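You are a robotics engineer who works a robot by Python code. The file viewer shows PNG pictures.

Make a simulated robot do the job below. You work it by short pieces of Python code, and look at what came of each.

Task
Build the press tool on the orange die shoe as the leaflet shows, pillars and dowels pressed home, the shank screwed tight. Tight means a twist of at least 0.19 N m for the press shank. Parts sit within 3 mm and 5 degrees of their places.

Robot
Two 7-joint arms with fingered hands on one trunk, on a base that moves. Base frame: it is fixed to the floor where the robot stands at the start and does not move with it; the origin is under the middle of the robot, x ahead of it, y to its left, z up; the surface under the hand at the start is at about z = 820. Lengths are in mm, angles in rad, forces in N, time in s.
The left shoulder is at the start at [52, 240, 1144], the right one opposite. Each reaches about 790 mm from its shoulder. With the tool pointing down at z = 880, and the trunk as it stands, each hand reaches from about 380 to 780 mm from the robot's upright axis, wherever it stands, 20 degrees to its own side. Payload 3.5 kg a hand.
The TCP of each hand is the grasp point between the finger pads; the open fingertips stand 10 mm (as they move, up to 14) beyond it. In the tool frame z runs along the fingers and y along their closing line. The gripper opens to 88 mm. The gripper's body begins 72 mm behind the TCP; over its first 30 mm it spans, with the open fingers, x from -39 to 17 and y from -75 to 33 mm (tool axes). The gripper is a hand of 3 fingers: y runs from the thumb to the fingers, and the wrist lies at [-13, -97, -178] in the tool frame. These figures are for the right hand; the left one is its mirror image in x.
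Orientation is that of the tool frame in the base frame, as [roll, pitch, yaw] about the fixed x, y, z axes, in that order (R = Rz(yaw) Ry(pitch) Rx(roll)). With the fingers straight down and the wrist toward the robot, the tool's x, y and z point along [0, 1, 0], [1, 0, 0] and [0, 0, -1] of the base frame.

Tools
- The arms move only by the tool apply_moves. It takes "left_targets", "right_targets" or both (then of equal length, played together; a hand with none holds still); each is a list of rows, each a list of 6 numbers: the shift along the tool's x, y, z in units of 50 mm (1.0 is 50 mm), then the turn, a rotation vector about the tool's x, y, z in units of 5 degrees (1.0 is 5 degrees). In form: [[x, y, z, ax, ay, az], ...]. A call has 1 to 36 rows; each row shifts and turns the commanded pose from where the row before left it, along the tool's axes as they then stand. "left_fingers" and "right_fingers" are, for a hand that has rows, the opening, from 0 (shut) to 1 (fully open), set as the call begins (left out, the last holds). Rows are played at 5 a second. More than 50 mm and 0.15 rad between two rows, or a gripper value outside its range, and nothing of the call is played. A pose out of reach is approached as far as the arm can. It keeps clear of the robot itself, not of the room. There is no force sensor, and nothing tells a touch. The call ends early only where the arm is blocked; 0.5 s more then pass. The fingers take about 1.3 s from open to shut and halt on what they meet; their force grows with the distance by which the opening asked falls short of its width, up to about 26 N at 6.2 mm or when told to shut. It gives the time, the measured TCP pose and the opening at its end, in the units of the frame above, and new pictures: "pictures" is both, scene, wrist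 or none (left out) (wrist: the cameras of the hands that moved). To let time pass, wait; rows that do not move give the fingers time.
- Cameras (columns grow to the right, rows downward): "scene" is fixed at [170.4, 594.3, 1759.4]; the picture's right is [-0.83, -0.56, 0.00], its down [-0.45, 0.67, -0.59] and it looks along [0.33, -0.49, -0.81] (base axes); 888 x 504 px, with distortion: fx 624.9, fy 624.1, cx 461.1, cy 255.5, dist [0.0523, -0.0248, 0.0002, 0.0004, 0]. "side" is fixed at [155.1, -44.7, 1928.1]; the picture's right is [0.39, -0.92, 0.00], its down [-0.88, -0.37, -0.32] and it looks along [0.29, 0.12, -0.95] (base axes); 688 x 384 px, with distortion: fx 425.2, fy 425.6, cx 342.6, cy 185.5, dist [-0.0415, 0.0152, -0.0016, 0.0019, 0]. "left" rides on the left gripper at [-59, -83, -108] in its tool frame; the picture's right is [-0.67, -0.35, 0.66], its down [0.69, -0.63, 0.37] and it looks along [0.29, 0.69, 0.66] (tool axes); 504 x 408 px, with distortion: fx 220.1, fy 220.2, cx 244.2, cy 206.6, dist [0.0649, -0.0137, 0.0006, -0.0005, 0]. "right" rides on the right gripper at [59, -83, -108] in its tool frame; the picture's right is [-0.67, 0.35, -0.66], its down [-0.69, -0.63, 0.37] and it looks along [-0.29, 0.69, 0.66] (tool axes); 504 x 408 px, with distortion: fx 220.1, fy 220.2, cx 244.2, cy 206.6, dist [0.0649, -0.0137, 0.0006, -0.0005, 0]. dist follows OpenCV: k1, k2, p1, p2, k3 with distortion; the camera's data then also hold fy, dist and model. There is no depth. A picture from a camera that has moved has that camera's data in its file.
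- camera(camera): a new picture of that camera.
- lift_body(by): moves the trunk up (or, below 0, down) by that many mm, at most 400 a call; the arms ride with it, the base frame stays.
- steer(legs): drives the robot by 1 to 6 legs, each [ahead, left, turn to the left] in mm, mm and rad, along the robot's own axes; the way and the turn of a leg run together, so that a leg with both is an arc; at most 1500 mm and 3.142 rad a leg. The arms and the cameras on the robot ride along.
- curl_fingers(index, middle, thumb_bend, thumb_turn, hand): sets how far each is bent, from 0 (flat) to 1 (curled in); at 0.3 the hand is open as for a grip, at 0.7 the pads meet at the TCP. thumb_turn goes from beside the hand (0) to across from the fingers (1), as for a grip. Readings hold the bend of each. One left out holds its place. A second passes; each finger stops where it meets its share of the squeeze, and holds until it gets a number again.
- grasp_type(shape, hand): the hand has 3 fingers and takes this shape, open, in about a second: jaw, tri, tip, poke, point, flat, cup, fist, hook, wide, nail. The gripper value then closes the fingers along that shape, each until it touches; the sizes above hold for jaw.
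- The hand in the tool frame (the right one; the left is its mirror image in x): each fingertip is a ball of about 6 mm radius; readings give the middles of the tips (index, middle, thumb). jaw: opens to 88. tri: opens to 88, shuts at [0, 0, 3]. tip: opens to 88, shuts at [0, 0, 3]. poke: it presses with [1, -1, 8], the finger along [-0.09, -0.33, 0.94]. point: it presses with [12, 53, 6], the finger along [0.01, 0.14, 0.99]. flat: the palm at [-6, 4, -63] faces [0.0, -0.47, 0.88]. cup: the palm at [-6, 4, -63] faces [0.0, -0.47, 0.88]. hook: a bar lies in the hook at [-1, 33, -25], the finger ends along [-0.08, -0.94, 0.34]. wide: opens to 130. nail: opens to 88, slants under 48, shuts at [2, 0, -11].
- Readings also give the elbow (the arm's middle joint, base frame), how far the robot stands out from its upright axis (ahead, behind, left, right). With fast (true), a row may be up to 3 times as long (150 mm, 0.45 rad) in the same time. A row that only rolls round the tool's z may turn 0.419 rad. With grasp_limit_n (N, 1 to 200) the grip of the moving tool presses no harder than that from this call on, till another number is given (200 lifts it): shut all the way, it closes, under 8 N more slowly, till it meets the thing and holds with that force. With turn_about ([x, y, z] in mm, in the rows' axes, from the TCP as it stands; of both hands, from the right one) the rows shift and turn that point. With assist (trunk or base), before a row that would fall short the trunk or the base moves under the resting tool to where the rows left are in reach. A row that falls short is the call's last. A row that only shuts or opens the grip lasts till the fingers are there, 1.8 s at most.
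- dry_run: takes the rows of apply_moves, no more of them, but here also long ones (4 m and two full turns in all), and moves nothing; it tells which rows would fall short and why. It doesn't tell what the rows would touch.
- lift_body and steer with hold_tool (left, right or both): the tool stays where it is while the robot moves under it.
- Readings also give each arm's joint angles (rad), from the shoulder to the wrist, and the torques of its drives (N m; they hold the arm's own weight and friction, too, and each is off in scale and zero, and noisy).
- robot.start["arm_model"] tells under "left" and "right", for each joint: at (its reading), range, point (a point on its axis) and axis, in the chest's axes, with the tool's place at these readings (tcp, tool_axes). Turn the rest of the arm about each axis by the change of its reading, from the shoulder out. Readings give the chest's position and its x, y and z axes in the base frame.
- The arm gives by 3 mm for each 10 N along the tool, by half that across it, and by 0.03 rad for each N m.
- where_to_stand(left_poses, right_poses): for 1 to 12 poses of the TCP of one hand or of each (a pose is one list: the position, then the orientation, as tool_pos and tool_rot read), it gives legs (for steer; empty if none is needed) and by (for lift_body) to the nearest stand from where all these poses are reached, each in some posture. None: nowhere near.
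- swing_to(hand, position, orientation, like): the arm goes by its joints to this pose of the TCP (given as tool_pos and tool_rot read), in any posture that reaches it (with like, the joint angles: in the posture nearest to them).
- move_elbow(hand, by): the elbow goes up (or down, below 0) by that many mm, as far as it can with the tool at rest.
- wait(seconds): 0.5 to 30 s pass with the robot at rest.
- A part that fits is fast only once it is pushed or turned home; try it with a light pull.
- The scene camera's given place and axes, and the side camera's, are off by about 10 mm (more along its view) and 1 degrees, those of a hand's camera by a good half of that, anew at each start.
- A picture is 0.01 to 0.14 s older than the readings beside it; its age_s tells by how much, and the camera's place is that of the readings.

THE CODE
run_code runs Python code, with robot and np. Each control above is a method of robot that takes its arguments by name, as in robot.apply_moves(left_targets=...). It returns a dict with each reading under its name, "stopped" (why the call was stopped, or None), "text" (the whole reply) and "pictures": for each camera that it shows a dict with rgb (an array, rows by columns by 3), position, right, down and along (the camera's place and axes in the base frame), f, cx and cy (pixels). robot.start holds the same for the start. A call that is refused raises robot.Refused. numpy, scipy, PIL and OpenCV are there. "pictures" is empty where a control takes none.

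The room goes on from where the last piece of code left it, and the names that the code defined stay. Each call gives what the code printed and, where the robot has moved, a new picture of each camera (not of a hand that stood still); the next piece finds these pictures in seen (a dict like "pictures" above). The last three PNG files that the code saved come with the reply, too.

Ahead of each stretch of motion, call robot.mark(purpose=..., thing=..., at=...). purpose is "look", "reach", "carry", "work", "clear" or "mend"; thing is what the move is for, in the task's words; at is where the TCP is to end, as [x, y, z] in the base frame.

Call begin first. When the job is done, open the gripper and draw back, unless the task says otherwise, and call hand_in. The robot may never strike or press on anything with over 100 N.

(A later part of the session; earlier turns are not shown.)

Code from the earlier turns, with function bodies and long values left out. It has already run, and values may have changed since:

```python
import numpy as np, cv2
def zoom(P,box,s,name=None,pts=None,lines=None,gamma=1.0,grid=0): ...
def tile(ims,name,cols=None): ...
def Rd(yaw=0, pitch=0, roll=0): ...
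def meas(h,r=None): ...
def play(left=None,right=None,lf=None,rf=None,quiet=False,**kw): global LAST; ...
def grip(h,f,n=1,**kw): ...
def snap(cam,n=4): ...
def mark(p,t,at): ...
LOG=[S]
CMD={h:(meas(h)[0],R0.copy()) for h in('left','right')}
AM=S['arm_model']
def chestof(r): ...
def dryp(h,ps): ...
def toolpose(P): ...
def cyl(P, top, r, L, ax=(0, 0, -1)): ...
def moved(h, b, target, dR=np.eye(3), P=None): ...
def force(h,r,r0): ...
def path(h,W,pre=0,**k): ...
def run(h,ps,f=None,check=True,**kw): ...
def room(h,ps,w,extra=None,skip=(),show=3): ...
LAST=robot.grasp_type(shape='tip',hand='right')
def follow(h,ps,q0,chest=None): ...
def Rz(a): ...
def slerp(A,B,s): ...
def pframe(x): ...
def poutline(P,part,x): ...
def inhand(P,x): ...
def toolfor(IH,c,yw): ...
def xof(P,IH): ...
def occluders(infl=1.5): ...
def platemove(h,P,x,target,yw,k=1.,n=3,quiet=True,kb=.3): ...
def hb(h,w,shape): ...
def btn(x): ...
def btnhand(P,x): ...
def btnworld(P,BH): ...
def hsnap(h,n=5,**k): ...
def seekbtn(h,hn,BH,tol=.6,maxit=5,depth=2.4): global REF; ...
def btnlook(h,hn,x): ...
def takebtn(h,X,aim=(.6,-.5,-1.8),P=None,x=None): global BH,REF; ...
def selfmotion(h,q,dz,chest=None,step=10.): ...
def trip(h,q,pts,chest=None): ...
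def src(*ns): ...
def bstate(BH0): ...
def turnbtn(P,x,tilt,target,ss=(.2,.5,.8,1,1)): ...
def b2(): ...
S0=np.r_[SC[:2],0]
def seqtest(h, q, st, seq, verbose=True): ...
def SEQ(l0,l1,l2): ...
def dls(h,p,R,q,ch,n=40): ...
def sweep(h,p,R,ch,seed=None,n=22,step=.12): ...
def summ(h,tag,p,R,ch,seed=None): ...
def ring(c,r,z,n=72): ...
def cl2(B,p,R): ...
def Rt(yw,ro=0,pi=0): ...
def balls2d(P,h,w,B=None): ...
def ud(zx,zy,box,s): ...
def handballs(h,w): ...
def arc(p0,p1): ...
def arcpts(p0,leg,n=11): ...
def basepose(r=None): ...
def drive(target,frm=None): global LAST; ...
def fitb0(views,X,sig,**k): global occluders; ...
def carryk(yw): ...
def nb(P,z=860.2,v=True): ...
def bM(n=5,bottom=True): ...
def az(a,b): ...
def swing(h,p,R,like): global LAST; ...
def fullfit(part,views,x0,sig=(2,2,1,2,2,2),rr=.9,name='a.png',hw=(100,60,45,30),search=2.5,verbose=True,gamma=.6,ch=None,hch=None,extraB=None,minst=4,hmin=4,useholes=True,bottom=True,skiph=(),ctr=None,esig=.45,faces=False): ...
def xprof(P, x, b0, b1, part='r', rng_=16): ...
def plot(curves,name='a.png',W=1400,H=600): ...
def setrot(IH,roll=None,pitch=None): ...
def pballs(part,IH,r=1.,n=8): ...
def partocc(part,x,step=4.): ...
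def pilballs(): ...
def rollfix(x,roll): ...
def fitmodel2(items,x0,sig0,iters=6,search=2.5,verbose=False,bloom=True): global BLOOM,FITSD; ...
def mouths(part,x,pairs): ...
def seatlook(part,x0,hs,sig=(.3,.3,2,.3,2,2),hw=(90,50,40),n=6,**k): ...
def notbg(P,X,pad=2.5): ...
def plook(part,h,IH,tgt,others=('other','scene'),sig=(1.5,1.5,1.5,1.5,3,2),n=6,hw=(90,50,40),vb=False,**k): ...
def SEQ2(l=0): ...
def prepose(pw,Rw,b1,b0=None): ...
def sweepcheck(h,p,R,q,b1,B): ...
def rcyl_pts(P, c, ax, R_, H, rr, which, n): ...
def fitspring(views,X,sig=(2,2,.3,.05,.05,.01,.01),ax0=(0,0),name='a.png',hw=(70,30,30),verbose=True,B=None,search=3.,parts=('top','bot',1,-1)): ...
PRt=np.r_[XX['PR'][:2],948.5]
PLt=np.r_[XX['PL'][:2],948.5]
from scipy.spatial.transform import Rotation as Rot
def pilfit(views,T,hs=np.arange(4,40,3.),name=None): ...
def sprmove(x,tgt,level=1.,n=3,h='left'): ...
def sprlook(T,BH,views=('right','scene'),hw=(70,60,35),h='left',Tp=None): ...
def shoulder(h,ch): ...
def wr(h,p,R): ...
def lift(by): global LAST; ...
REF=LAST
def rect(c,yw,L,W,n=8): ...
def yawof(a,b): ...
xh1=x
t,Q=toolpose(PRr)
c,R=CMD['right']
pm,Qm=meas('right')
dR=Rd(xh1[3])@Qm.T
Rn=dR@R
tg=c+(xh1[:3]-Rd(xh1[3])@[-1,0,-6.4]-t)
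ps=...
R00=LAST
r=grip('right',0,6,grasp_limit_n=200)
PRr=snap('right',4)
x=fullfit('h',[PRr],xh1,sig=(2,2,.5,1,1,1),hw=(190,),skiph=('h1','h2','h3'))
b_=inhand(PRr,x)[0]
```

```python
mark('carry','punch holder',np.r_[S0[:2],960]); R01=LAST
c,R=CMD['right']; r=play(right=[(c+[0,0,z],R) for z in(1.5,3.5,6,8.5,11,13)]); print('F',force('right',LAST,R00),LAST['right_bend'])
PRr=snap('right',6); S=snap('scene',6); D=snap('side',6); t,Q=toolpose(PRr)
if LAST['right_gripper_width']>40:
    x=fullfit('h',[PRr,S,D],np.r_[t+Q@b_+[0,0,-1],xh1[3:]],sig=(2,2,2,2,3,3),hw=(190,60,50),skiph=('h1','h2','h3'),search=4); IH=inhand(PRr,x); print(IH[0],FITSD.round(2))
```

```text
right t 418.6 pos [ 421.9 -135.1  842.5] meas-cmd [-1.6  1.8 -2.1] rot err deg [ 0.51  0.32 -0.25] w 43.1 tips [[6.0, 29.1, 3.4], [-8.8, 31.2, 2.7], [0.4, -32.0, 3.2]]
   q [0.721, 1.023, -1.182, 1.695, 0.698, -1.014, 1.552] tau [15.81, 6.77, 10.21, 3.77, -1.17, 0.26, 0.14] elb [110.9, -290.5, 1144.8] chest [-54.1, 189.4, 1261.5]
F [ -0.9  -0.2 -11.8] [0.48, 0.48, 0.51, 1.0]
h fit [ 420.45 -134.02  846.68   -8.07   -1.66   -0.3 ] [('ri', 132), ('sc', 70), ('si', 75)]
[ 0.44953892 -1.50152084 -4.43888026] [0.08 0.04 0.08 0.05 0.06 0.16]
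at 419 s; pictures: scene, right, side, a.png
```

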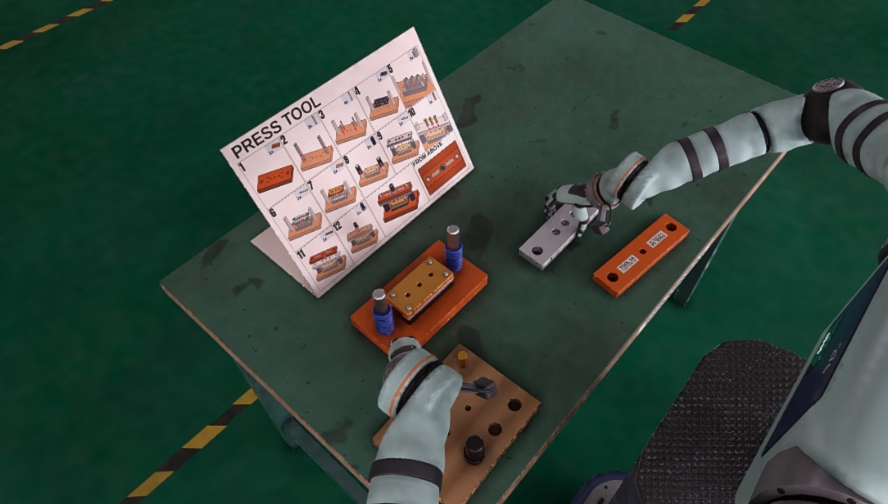

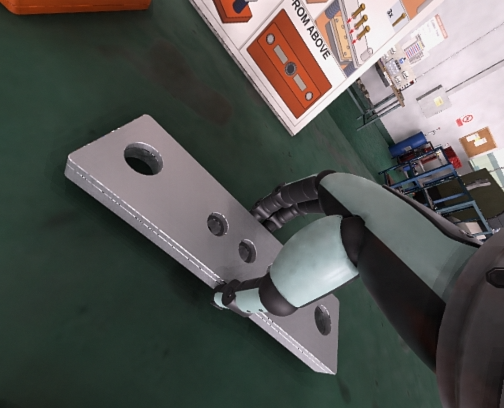

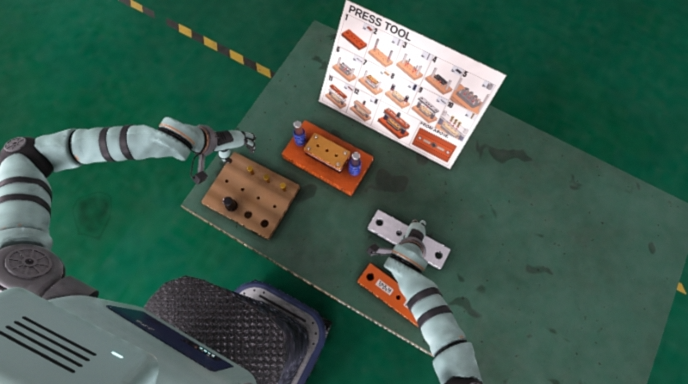

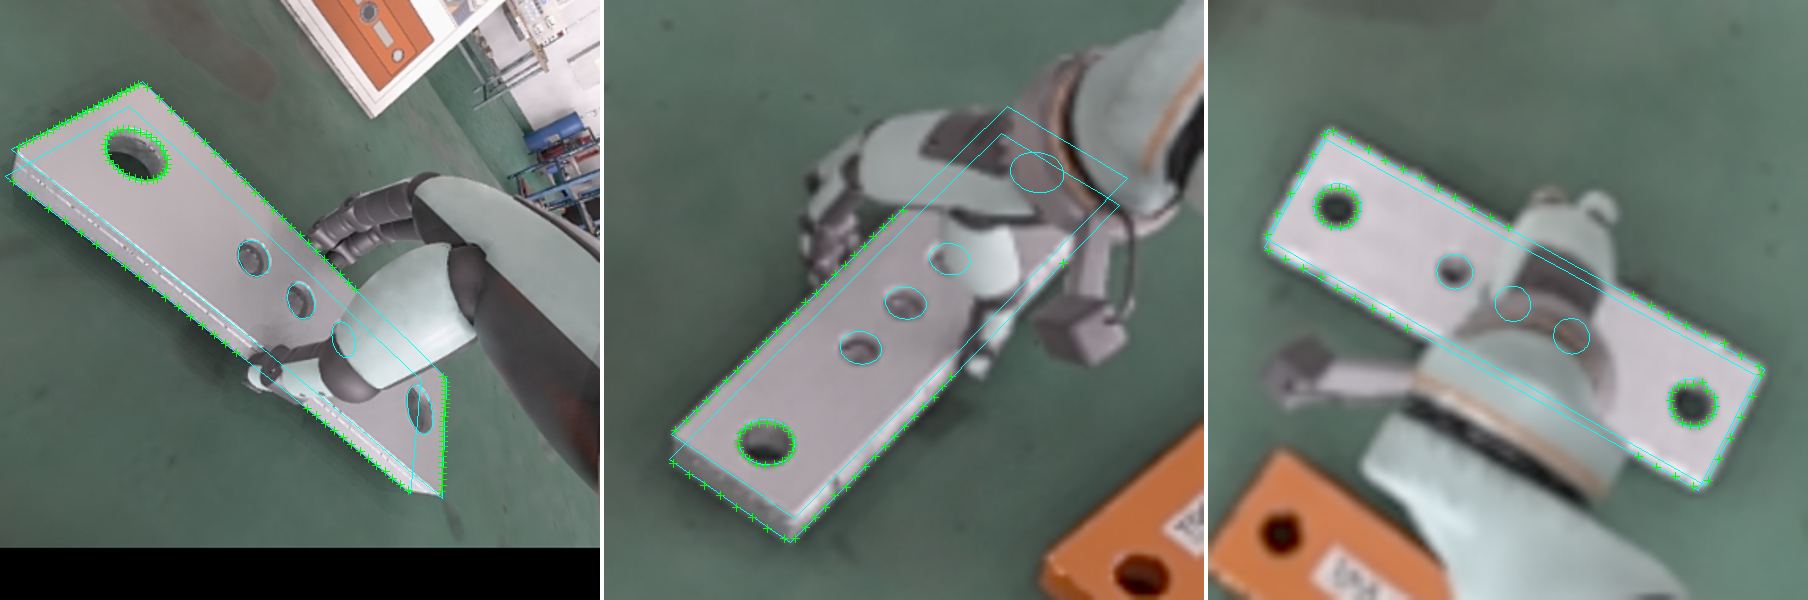

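```python
def ihrot(IH): return np.degrees(Rot.from_matrix(Rd(0)@IH[1]).as_rotvec()).round(2)
print(IH[0].round(2),ihrot(IH),PRr['read']['t'])
PRr=snap('right',6); x2=fullfit('h',[PRr,snap('scene',4),snap('side',4)],x,sig=(2,2,2,2,3,3),name=None,skiph=('h1','h2','h3')); IH=inhand(PRr,x2); print(IH[0].round(2),ihrot(IH),PRr['read']['t'])
PC=(PLt+PRt)/2; pyaw=yawof(PLt,PRt); print(PC,pyaw,np.linalg.norm(PLt-PRt))
c,R=CMD['right']; pm,Qm=meas('right'); tp,Rp=toolfor(IH,PC+[0,0,16+9],pyaw); Rn=Rp@Qm.T@R; tg=tp+(c-pm)+[0,0,0]
ps=path('right',[(c+[6,10,90],slerp(R,Rn,.5),60),(np.r_[(c*.45+tg*.55)[:2],tg[2]+22],Rn,70),(tg+[-3,-8,9],Rn,14),(tg,Rn)],v=24,acc=6)
print(len(ps),dryp('right',ps)); room('right',ps,52,extra=pballs('h',IH))
Qs=follow('right',ps,np.array(LAST['right_joint angles']),chestof(LAST)); rg=np.array(AM['right']['range']); print(Qs[-1].round(2),np.minimum(Qs-rg[:,0],rg[:,1]-Qs).min(0).round(2))
print(np.array([p for p,_ in ps]).round())
```

```text
[ 0.45 -1.5  -4.44] [-1.59 -0.43  0.74] 418.6
h fit [ 420.45 -134.02  846.68   -8.08   -1.66   -0.3 ] [('ri', 131), ('sc', 71), ('si', 75)]
[ 0.45 -1.5  -4.44] [-1.59 -0.43  0.74] 418.6
[551.79024298 147.24353678 948.5       ] -7.963227947490762 169.9419747209101
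21 every row is in reach
room [('pilL', 9.4), ('pilR', 10.7), ('spR', 51.0)]
[ 1.29  0.28 -1.19  1.1   1.07 -1.43  1.64] [1.68 0.68 1.37 0.66 1.74 1.33 1.28]
[[ 424. -136.  849.]
 [ 424. -135.  859.]
 [ 426. -134.  875.]
 [ 428. -130.  895.]
 [ 431. -123.  914.]
 [ 436. -112.  930.]
 [ 443.  -98.  943.]
 [ 451.  -81.  953.]
 [ 460.  -61.  961.]
 [ 469.  -41.  969.]
 [ 478.  -22.  977.]
 [ 487.   -1.  982.]
 [ 496.   19.  986.]
 [ 506.   39.  988.]
 [ 515.   60.  988.]
 [ 525.   81.  986.]
 [ 535.  101.  984.]
 [ 544.  121.  982.]
 [ 550.  134.  979.]
 [ 554.  142.  974.]
 [ 555.  145.  971.]]
at 419 s; pictures: scene, side
```

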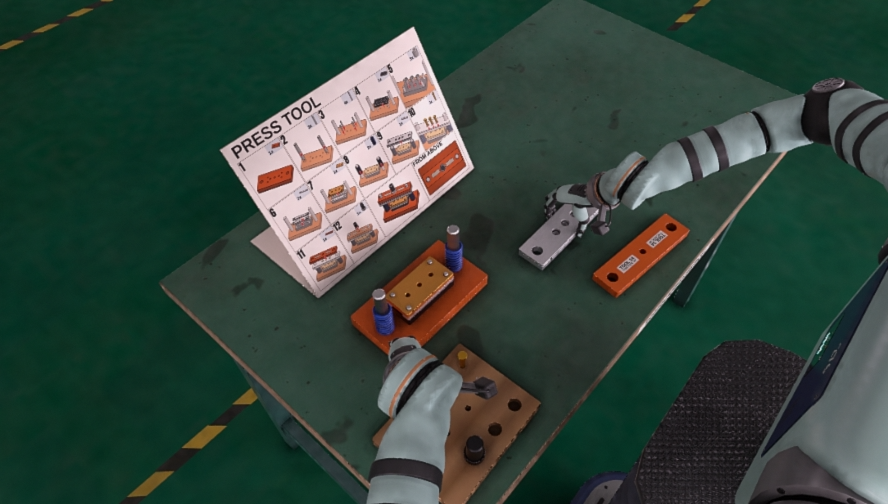

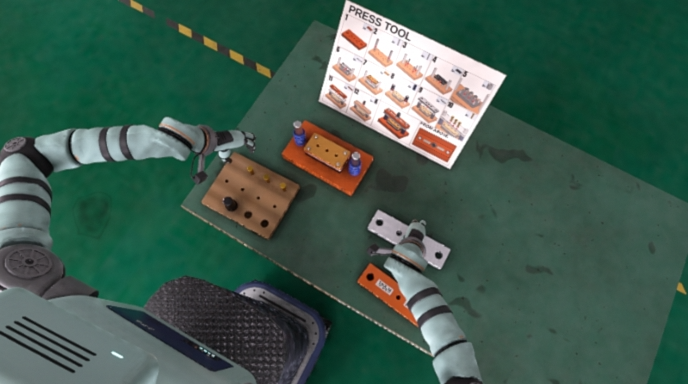

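```python
def hlook(part,IH,h='right',others=('left','scene','side'),sig=(1.5,1.5,1.5,1.5,3,2),hw=(190,110,60,50),n=6,search=3,skiph=('h1','h2','h3'),**k):
    P=snap(h,n); V=[P]+[snap(o,n) for o in others]; x0=xof(P,IH); pb=np.concatenate([np.c_[T[:2]+np.zeros((8,1)),np.linspace(850,902,8),np.full(8,16.)] for T in(PLt,PRt)])
    x=fullfit(part,V,x0,sig=sig,hw=hw,verbose=False,search=search,skiph=skiph,**k); IH2=inhand(P,x); c,R=pframe(x)
    print('x-target',(x-np.r_[PC,pyaw,0,0]).round(2),'in hand',IH2[0].round(2),ihrot(IH2),'F',force(h,LAST,REF))
    print('mouths',{k:(c+R@[0,s*85,-16]-T).round(2) for k,s,T in(('L',1,PLt),('R',-1,PRt))})
    return V,x,IH2
tg=tg+[0,0,4]
ps=path('right',[(c+[6,10,100],slerp(R,Rn,.5),60),(np.r_[(c*.45+tg*.55)[:2],tg[2]+28],Rn,70),(tg+[-3,-8,10],Rn,14),(tg,Rn)],v=24,acc=6); room('right',ps,52,extra=pballs('h',IH))
r=run('right',ps); REF=LAST
V,x,IH=hlook('h',IH,search=4)
```

```text
room [('pilL', 13.4), ('pilR', 14.7), ('spL', 56.3)]
right t 423.9 pos [554.3 145.9 975.1] meas-cmd [-0.5  1.  -0.1] rot err deg [ 0.74  0.18 -0.07] w 42.9 tips [[4.1, 30.0, 3.3], [-9.4, 30.8, 2.7], [-1.0, -32.2, 3.5]]
   q [1.286, 0.309, -1.19, 1.155, 1.084, -1.447, 1.667] tau [22.04, 3.22, 9.47, 3.56, -1.33, 0.14, 0.14] elb [266.4, -78.0, 1185.8] chest [-53.0, 192.6, 1262.5]
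x-target [ 1.25 -0.77 28.5   0.44 -2.01 -0.93] in hand [-0.36 -1.19 -1.67] [-3.69 -1.46  0.95] F [0. 0. 0.]
mouths {'L': array([ 0.89, -1.27,  9.73]), 'R': array([ 2.14, -1.4 , 15.29])}
at 424 s; pictures: scene, right, side, a.png
```

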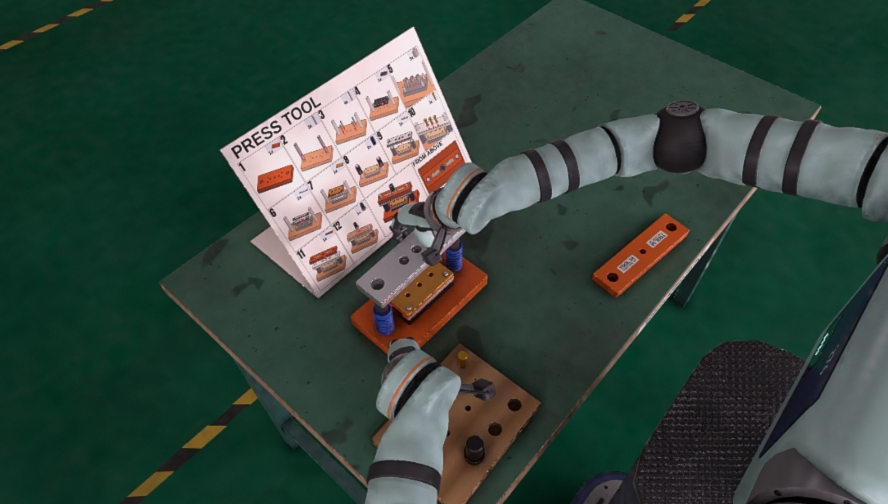

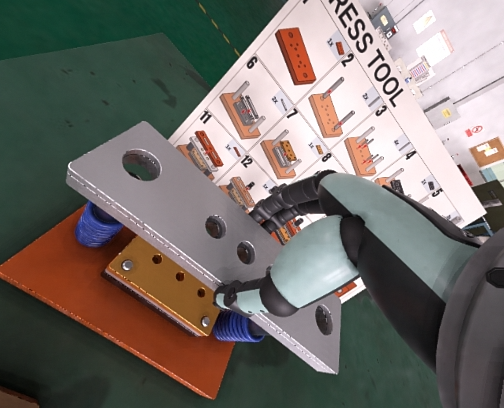

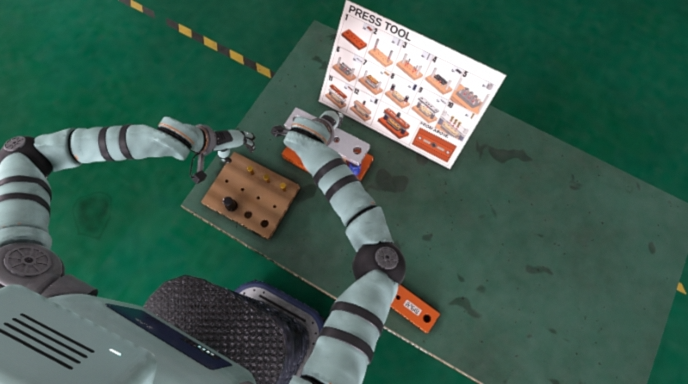

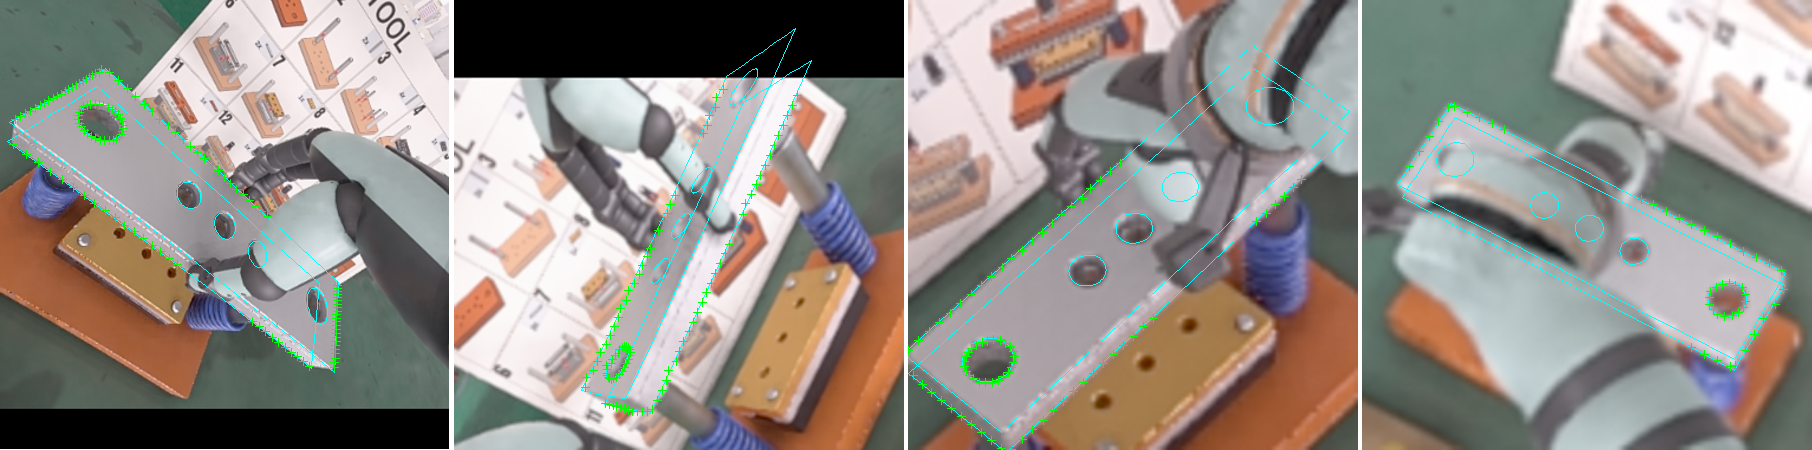

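```python
print([v['read']['t'] for v in V])
V,x,IH=hlook('h',IH,n=10,others=('left','scene','side'),name=None); print([v['read']['t'] for v in V],FITSD.round(2))
for sub_ in([V[0]],[V[1]],[V[0],V[1]],[V[0],V[2],V[3]]):
    xx=fullfit('h',sub_,x,sig=(1.5,1.5,1.5,1.5,3,2),name=None,verbose=False,skiph=('h1','h2','h3')); print([v['name'] for v in sub_],(xx-np.r_[PC,pyaw,0,0]).round(2),FITSD.round(2))
print(pilfit([V[1]],PLt,hs=np.arange(12,38,2.)),pilfit([V[1]],PRt,hs=np.arange(10,38,2.)))
for T in(PLt,PRt):
    for v in V[:3]: print(v['name'],end=' '); xs_=fitspring([v],np.r_[T[:2],905.5],sig=(1,1,.3,.3,.3,.01,.01),name=None,B=np.r_[occluders(1.),partocc('h',x)])
ims=[zoom(V[0],(60,110,200,260),6,lines=poutline(V[0],'h',x)+cyl(V[0],PLt,9.85,42)+cyl(V[0],PLt-[0,0,43],15,60),gamma=.7),zoom(V[1],(170,0,340,210),4.3,lines=poutline(V[1],'h',x)+cyl(V[1],PLt,9.85,42)+cyl(V[1],PRt,9.85,42),gamma=.8)]
tile(ims,'a.png')
```

```text
[423.9, 423.9, 423.9, 423.9]
x-target [ 1.26 -0.78 28.47  0.44 -2.02 -0.96] in hand [-0.37 -1.18 -1.64] [-3.68 -1.49  0.95] F [0. 0. 0.]
mouths {'L': array([ 0.91, -1.28,  9.71]), 'R': array([ 2.16, -1.41, 15.26])}
[423.9, 423.9, 423.9, 423.9] [0.07 0.04 0.06 0.05 0.05 0.15]
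['right'] [ 1.08 -0.93 29.01  0.62 -1.77 -0.82] [0.1  0.06 0.11 0.08 0.09 0.18]
['left'] [-0.38 -0.44 28.27  0.42 -1.67 -0.54] [1.09 0.42 0.5  0.6  0.26 0.31]
['right', 'left'] [ 1.33 -0.71 28.44  0.35 -2.1  -1.08] [0.09 0.05 0.07 0.06 0.05 0.15]
['right', 'scene', 'side'] [ 1.04 -0.91 28.98  0.61 -1.79 -0.84] [0.08 0.05 0.08 0.06 0.07 0.17]
(array([0.12839843, 0.25744942]), array([0.93, 0.37])) (array([0.3494564 , 0.29855482]), array([0.64, 0.77]))
right spring [563.35 231.56 905.48   0.05  -0.21  15.05  60.2 ] sd [0.25 0.1  0.3  0.29 0.22 0.01 0.01] [('ri', 66)] [-0.15]
left spring [561.84 232.21 905.32   0.08  -0.08  15.05  60.2 ] sd [0.4  0.19 0.28 0.29 0.27 0.01 0.01] [('le', 80)] [0.04]
scene spring [563.19 231.43 905.49  -0.02  -0.03  15.05  60.2 ] sd [0.36 0.33 0.3  0.29 0.29 0.01 0.01] [('sc', 36)] [0.21]
right spring [539.58  63.06 905.47   0.2    0.04  15.05  60.2 ] sd [0.23 0.31 0.29 0.26 0.29 0.01 0.01] [('ri', 52)] [-0.46]
left spring [537.9   65.   905.08   0.17   0.    15.05  60.2 ] sd [0.34 0.41 0.27 0.28 0.29 0.01 0.01] [('le', 67)] [-0.14]
scene spring [539.    63.05 905.46   0.04   0.    15.05  60.2 ] sd [0.51 0.44 0.3  0.29 0.3  0.01 0.01] [('sc', 24)] [-0.1]
at 424 s; pictures: a.png
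```

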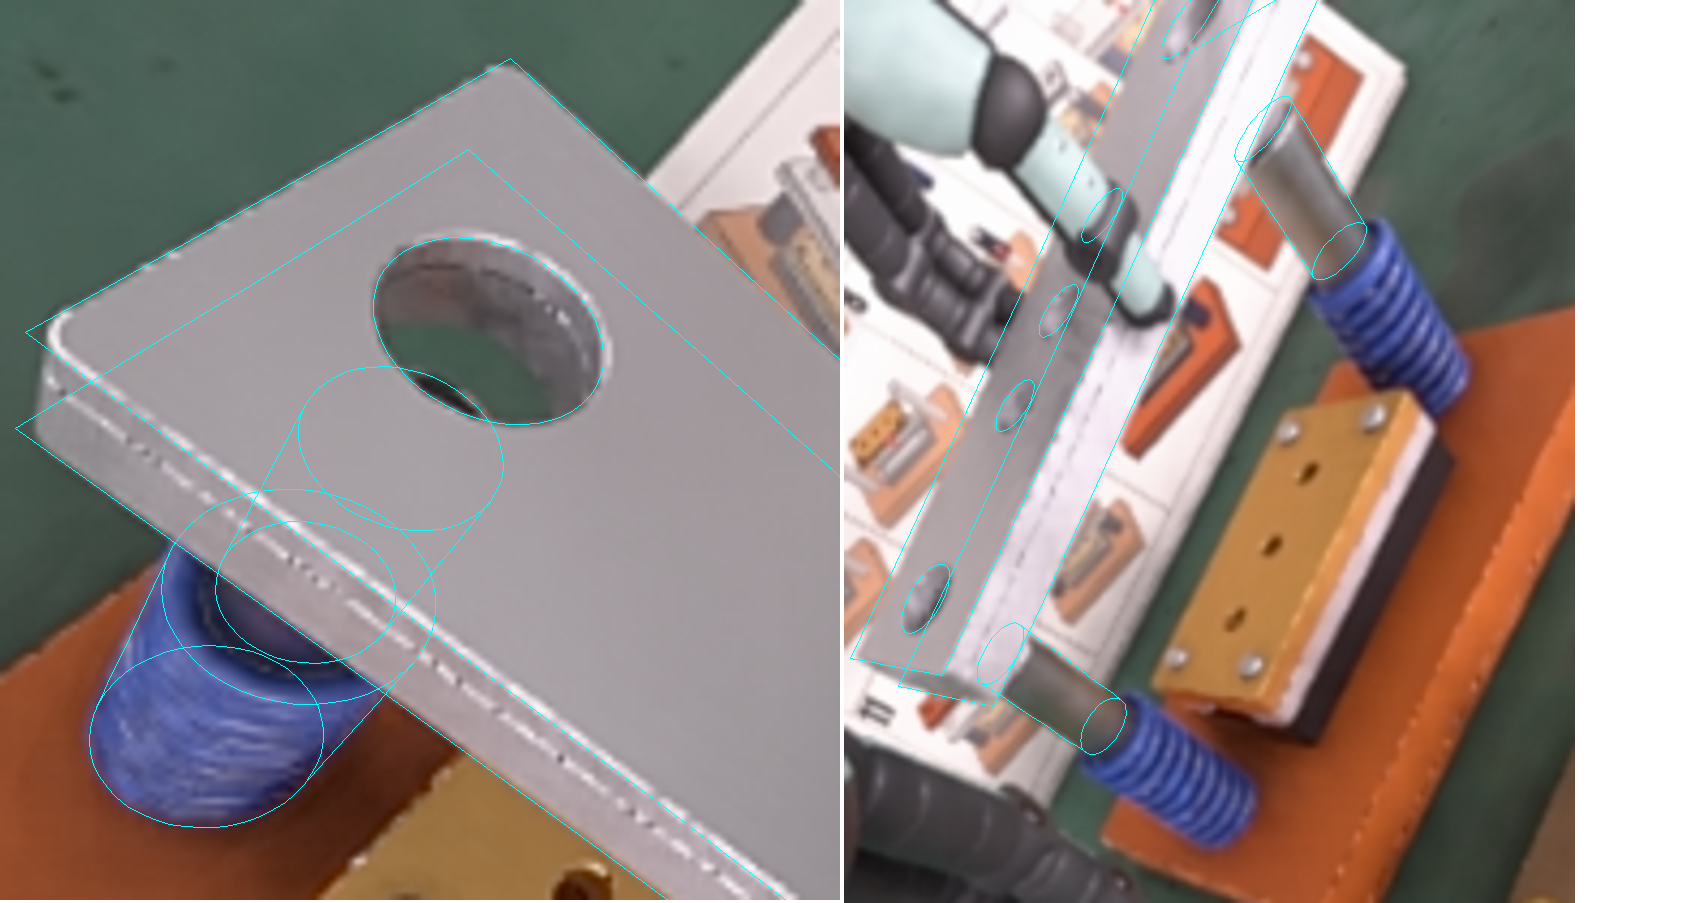

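```python
xx=np.r_[PC,pyaw,0,0]+np.array([1.05,-.85,28.9,.58,-1.95,-.88]); IH=inhand(V[0],xx)
r=platemove('right',V[0],xx,PC+[0,0,18.5],pyaw,n=2,quiet=False)
V,x,IH=hlook('h',IH,others=('scene','side'),hw=(190,60,50))
```

```text
right t 424.9 pos [552.8 147.4 966.2] meas-cmd [-0.9  1.6  1.4] rot err deg [0.5  0.31 0.23] w 42.9 tips [[4.1, 30.0, 3.3], [-9.4, 30.8, 2.7], [-1.0, -32.2, 3.5]]
   q [1.269, 0.302, -1.183, 1.136, 1.086, -1.414, 1.656] tau [21.96, 3.45, 9.57, 3.48, -1.23, 0.11, 0.2] elb [264.0, -75.0, 1179.6] chest [-53.1, 192.6, 1262.5]
x-target [ 0.03  0.5  19.44 -0.71 -0.45  0.22] in hand [ 0.04 -1.28 -1.88] [-3.91 -1.37  0.26] F [0.2 0.  0.1]
mouths {'L': array([1.01, 0.25, 2.73]), 'R': array([-1.07,  0.5 ,  4.16])}
at 425 s; pictures: scene, right, side, a.png
```

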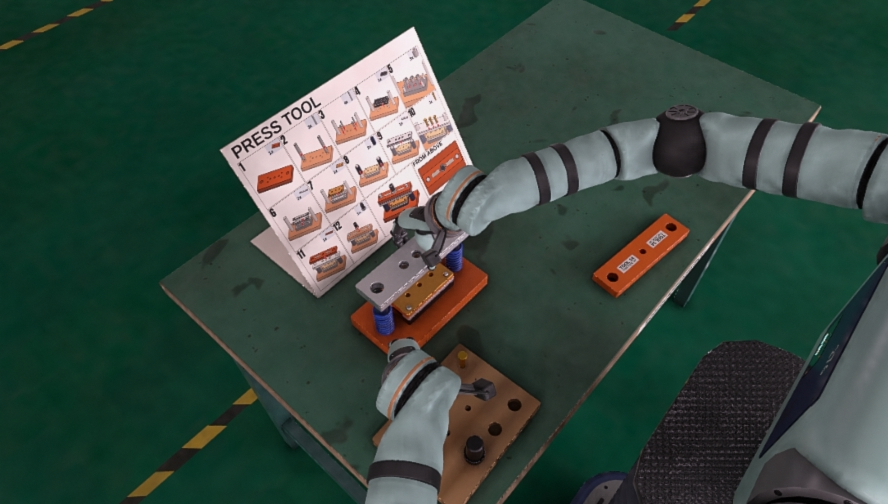

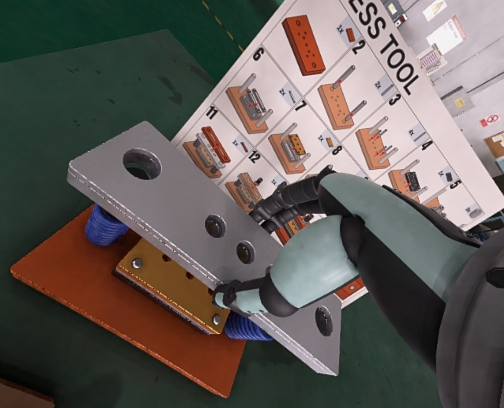

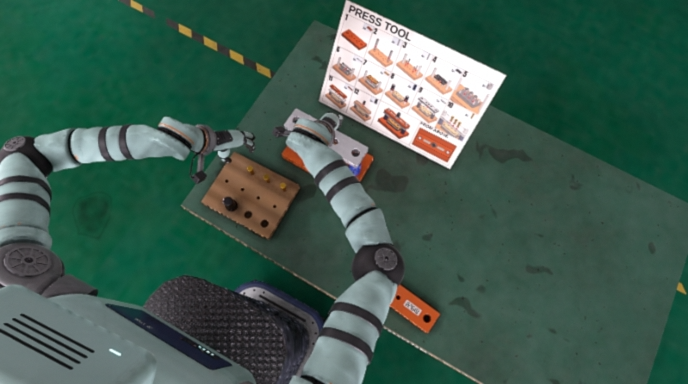

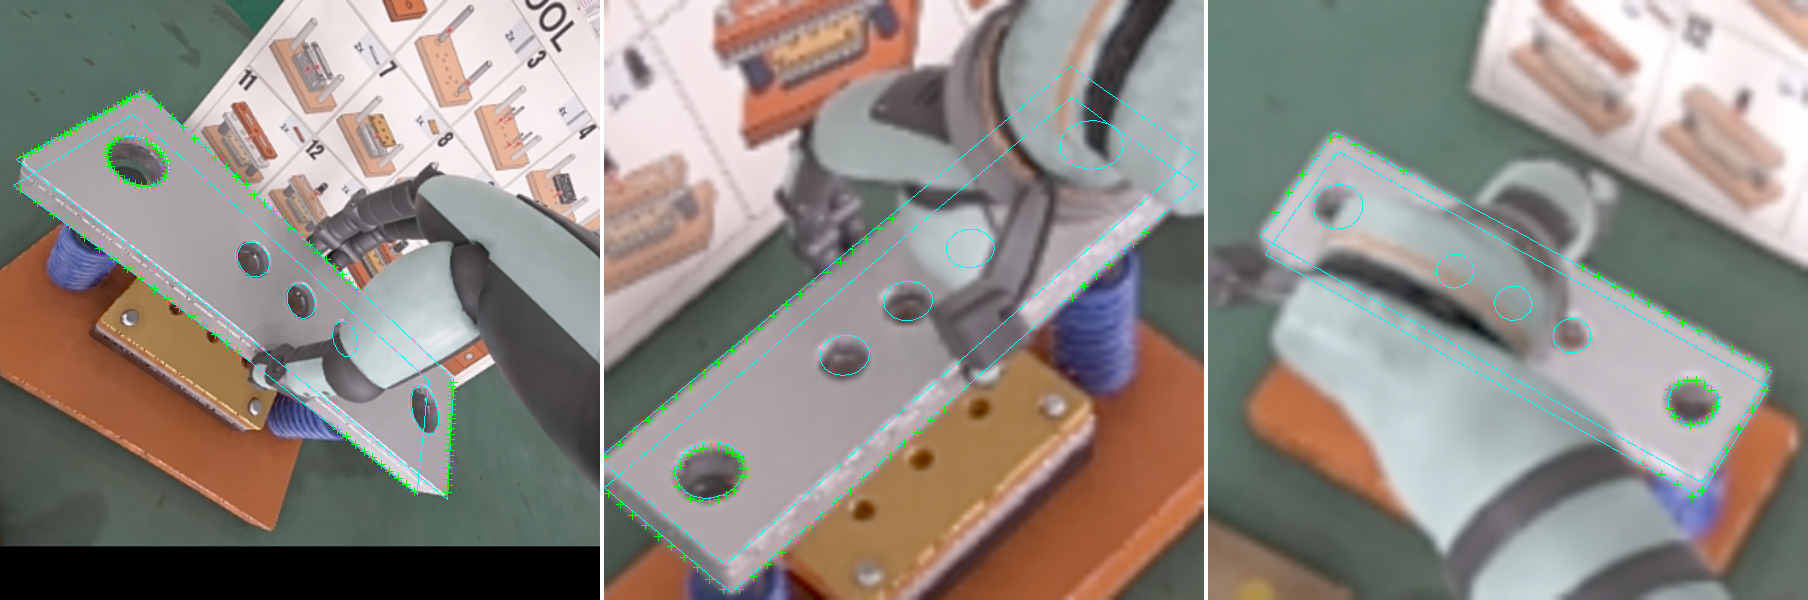

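```python
c0,Rp_=pframe(x); dR=slerp(np.eye(3),Rz(pyaw)@Rp_.T,.8); c2,R2=moved('right',c0,np.r_[PC[:2]+[0,.1],c0[2]],dR,V[0]); 
r=play(right=[(c2-[0,0,z],R2) for z in(1,3.5,6.5,9.5)])
V,x,IH=hlook('h',IH,others=('scene','side'),hw=(190,60,50))
```

```text
right t 426.0 pos [553.3 148.5 956.4] meas-cmd [-0.4  3.1  1.1] rot err deg [ 0.39  0.27 -0.  ] w 42.9 tips [[4.1, 30.0, 3.3], [-9.4, 30.8, 2.7], [-1.0, -32.2, 3.5]]
   q [1.255, 0.297, -1.19, 1.126, 1.059, -1.381, 1.644] tau [21.91, 1.2, 9.09, 4.59, -0.86, 0.57, 0.24] elb [263.5, -76.3, 1178.4] chest [-52.9, 192.2, 1262.5]
x-target [ 0.13  1.02 10.79  0.02 -0.87  0.2 ] in hand [-0.46 -1.3  -2.14] [-4.63 -1.22  0.52] F [ 1.  -2.7  0.8]
mouths {'L': array([ 0.05,  0.8 , -6.53]), 'R': array([ 0.1 ,  0.76, -3.89])}
at 426 s; pictures: scene, right, side, a.png
```

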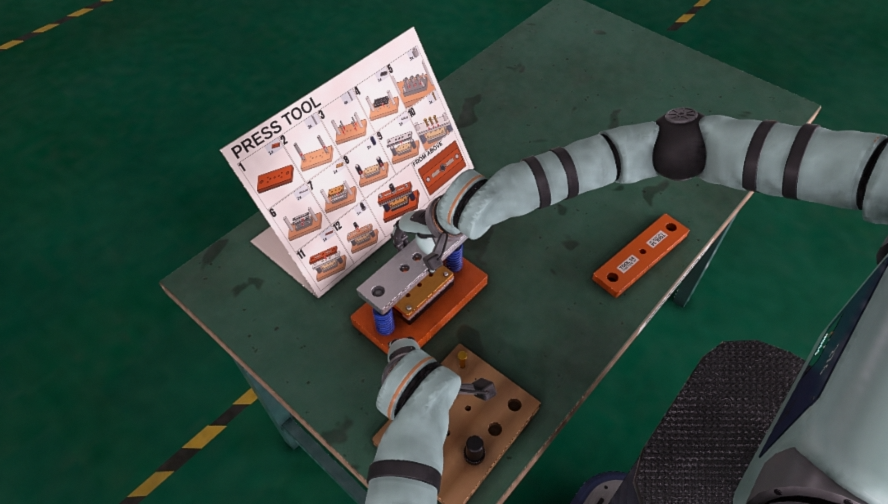

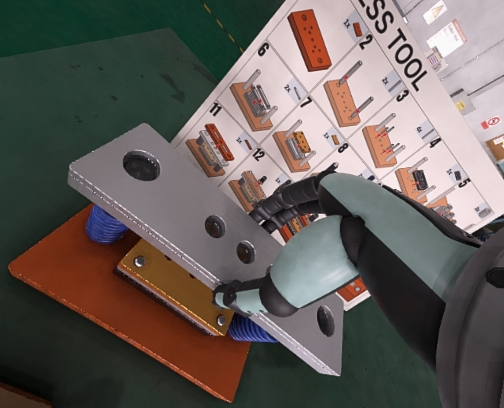

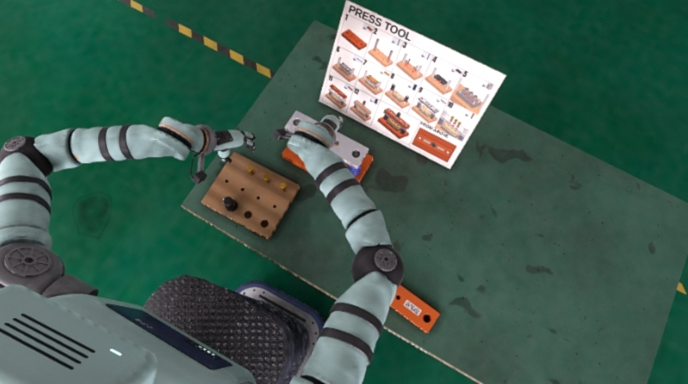

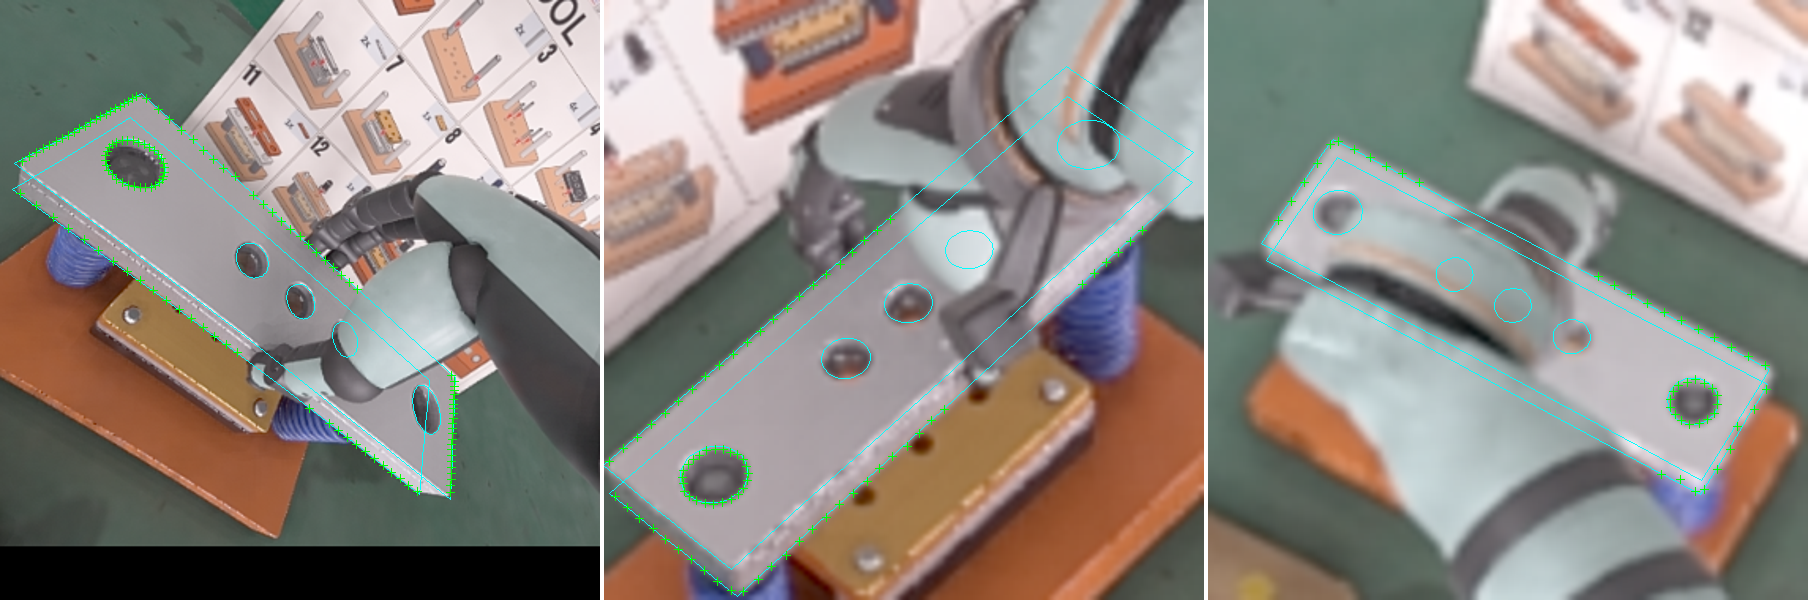

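```python
mark('carry','punch holder',np.r_[PC[:2],919])
c0,Rp_=pframe(x); dR=Rz(pyaw)@Rp_.T; c2,R2=moved('right',c0,np.r_[PC[:2]+[0,.2],c0[2]],dR,V[0]); 
r=play(right=[(c2-[0,0,z],R2) for z in(2,6,12,19,26,32,36,38)])
V,x,IH=hlook('h',IH,others=('scene','side'),hw=(190,60,50),search=4)
```

```text
right t 427.9 pos [551.7 146.2 919.6] meas-cmd [-1.9  1.6  2.3] rot err deg [0.52 0.15 0.01] w 42.8 tips [[4.1, 30.0, 3.3], [-9.4, 30.8, 2.7], [0.3, -32.4, 2.6]]
   q [1.201, 0.265, -1.218, 1.054, 0.981, -1.264, 1.616] tau [20.44, 2.01, 8.11, 4.35, -0.81, 0.12, 0.19] elb [254.2, -70.2, 1158.8] chest [-53.9, 192.3, 1264.1]
x-target [ -0.29  -0.67 -27.81  -0.32  -0.64  -0.07] in hand [ 0.43 -0.46 -0.87] [-5.34 -1.39  0.22] F [ 2.6 -0.8  1.9]
mouths {'L': array([  0.21,  -0.89, -44.73]), 'R': array([ -0.75,  -0.8 , -42.89])}
at 428 s; pictures: scene, right, side, a.png
```

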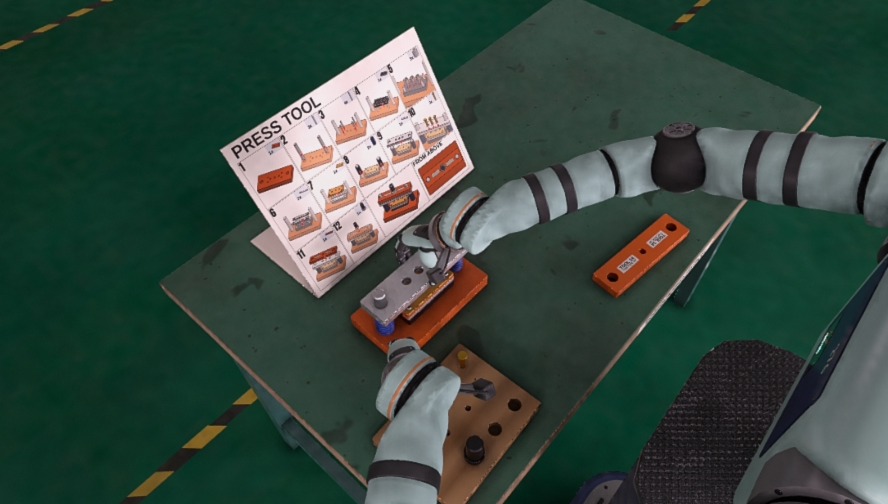

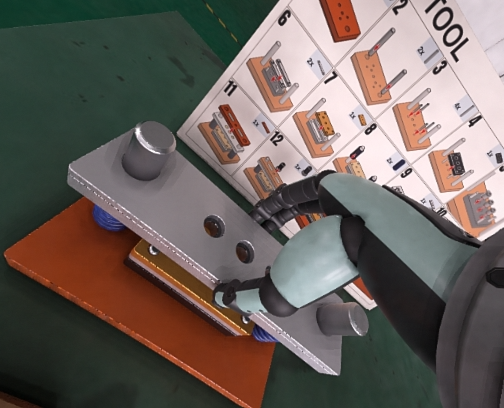

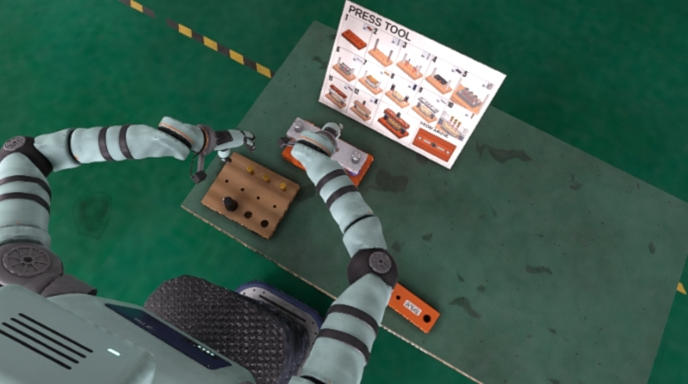

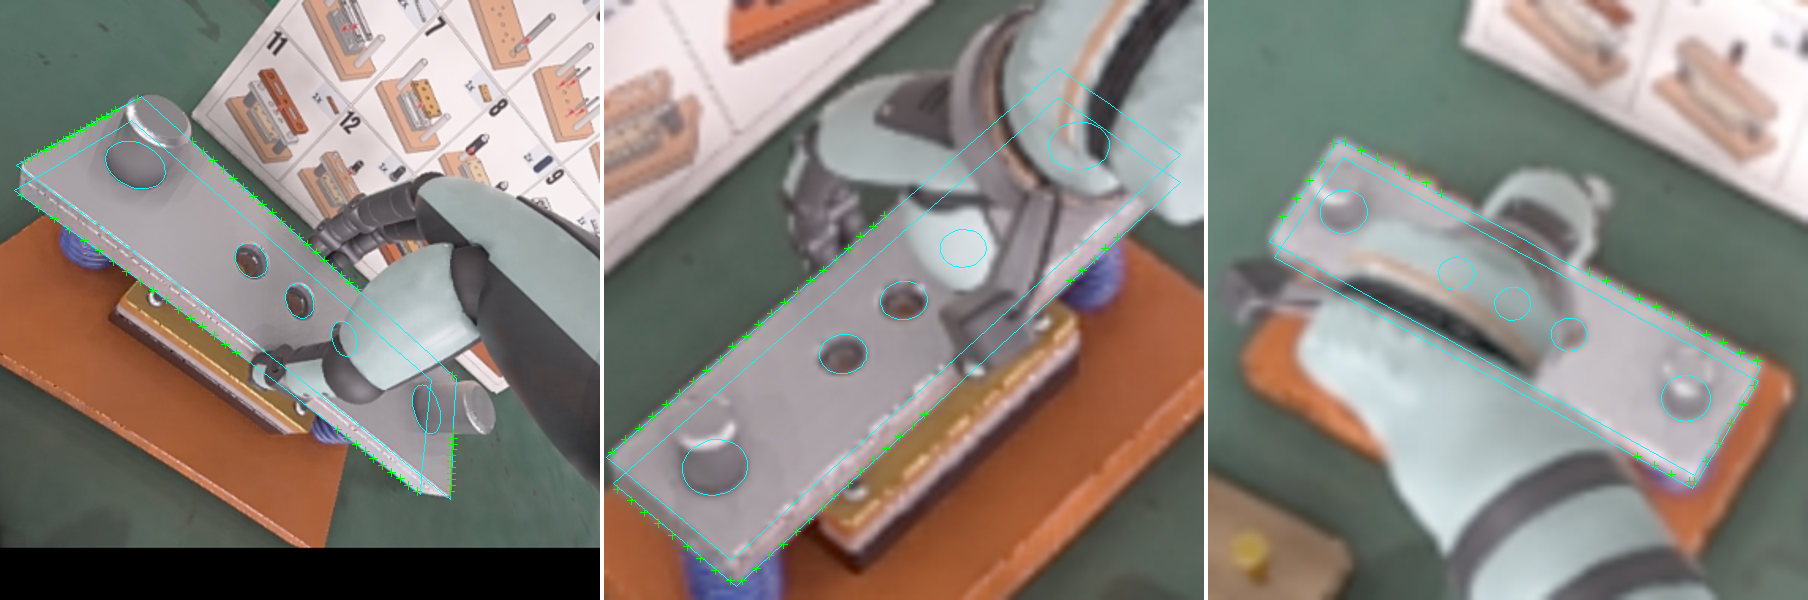

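```python
c,R=CMD['right']; r=play(right=[(c+[.3,.3,-z],R) for z in(2,4)])
V,x,IH=hlook('h',IH,others=('scene','side'),hw=(190,60,50),search=4)
```

```text
right t 428.5 pos [552.8 148.1 919.5] meas-cmd [-1.1  3.2  6.2] rot err deg [ 0.67 -0.04  0.11] w 42.8 tips [[4.1, 30.0, 3.3], [-9.4, 30.8, 2.7], [0.3, -32.4, 2.6]]
   q [1.199, 0.255, -1.218, 1.035, 0.974, -1.251, 1.609] tau [16.27, 0.04, 5.78, 3.47, -0.2, 0.36, 0.08] elb [256.1, -67.8, 1158.8] chest [-54.6, 191.5, 1263.5]
x-target [ -0.15   1.01 -26.1   -0.06  -0.24  -0.93] in hand [ 0.   -1.39 -2.44] [-4.97 -1.98  0.43] F [ 0.9 -3.  11.8]
mouths {'L': array([  0.21,   0.96, -42.26]), 'R': array([  0.01,   0.93, -41.94])}
at 429 s; pictures: scene, side, a.png
```

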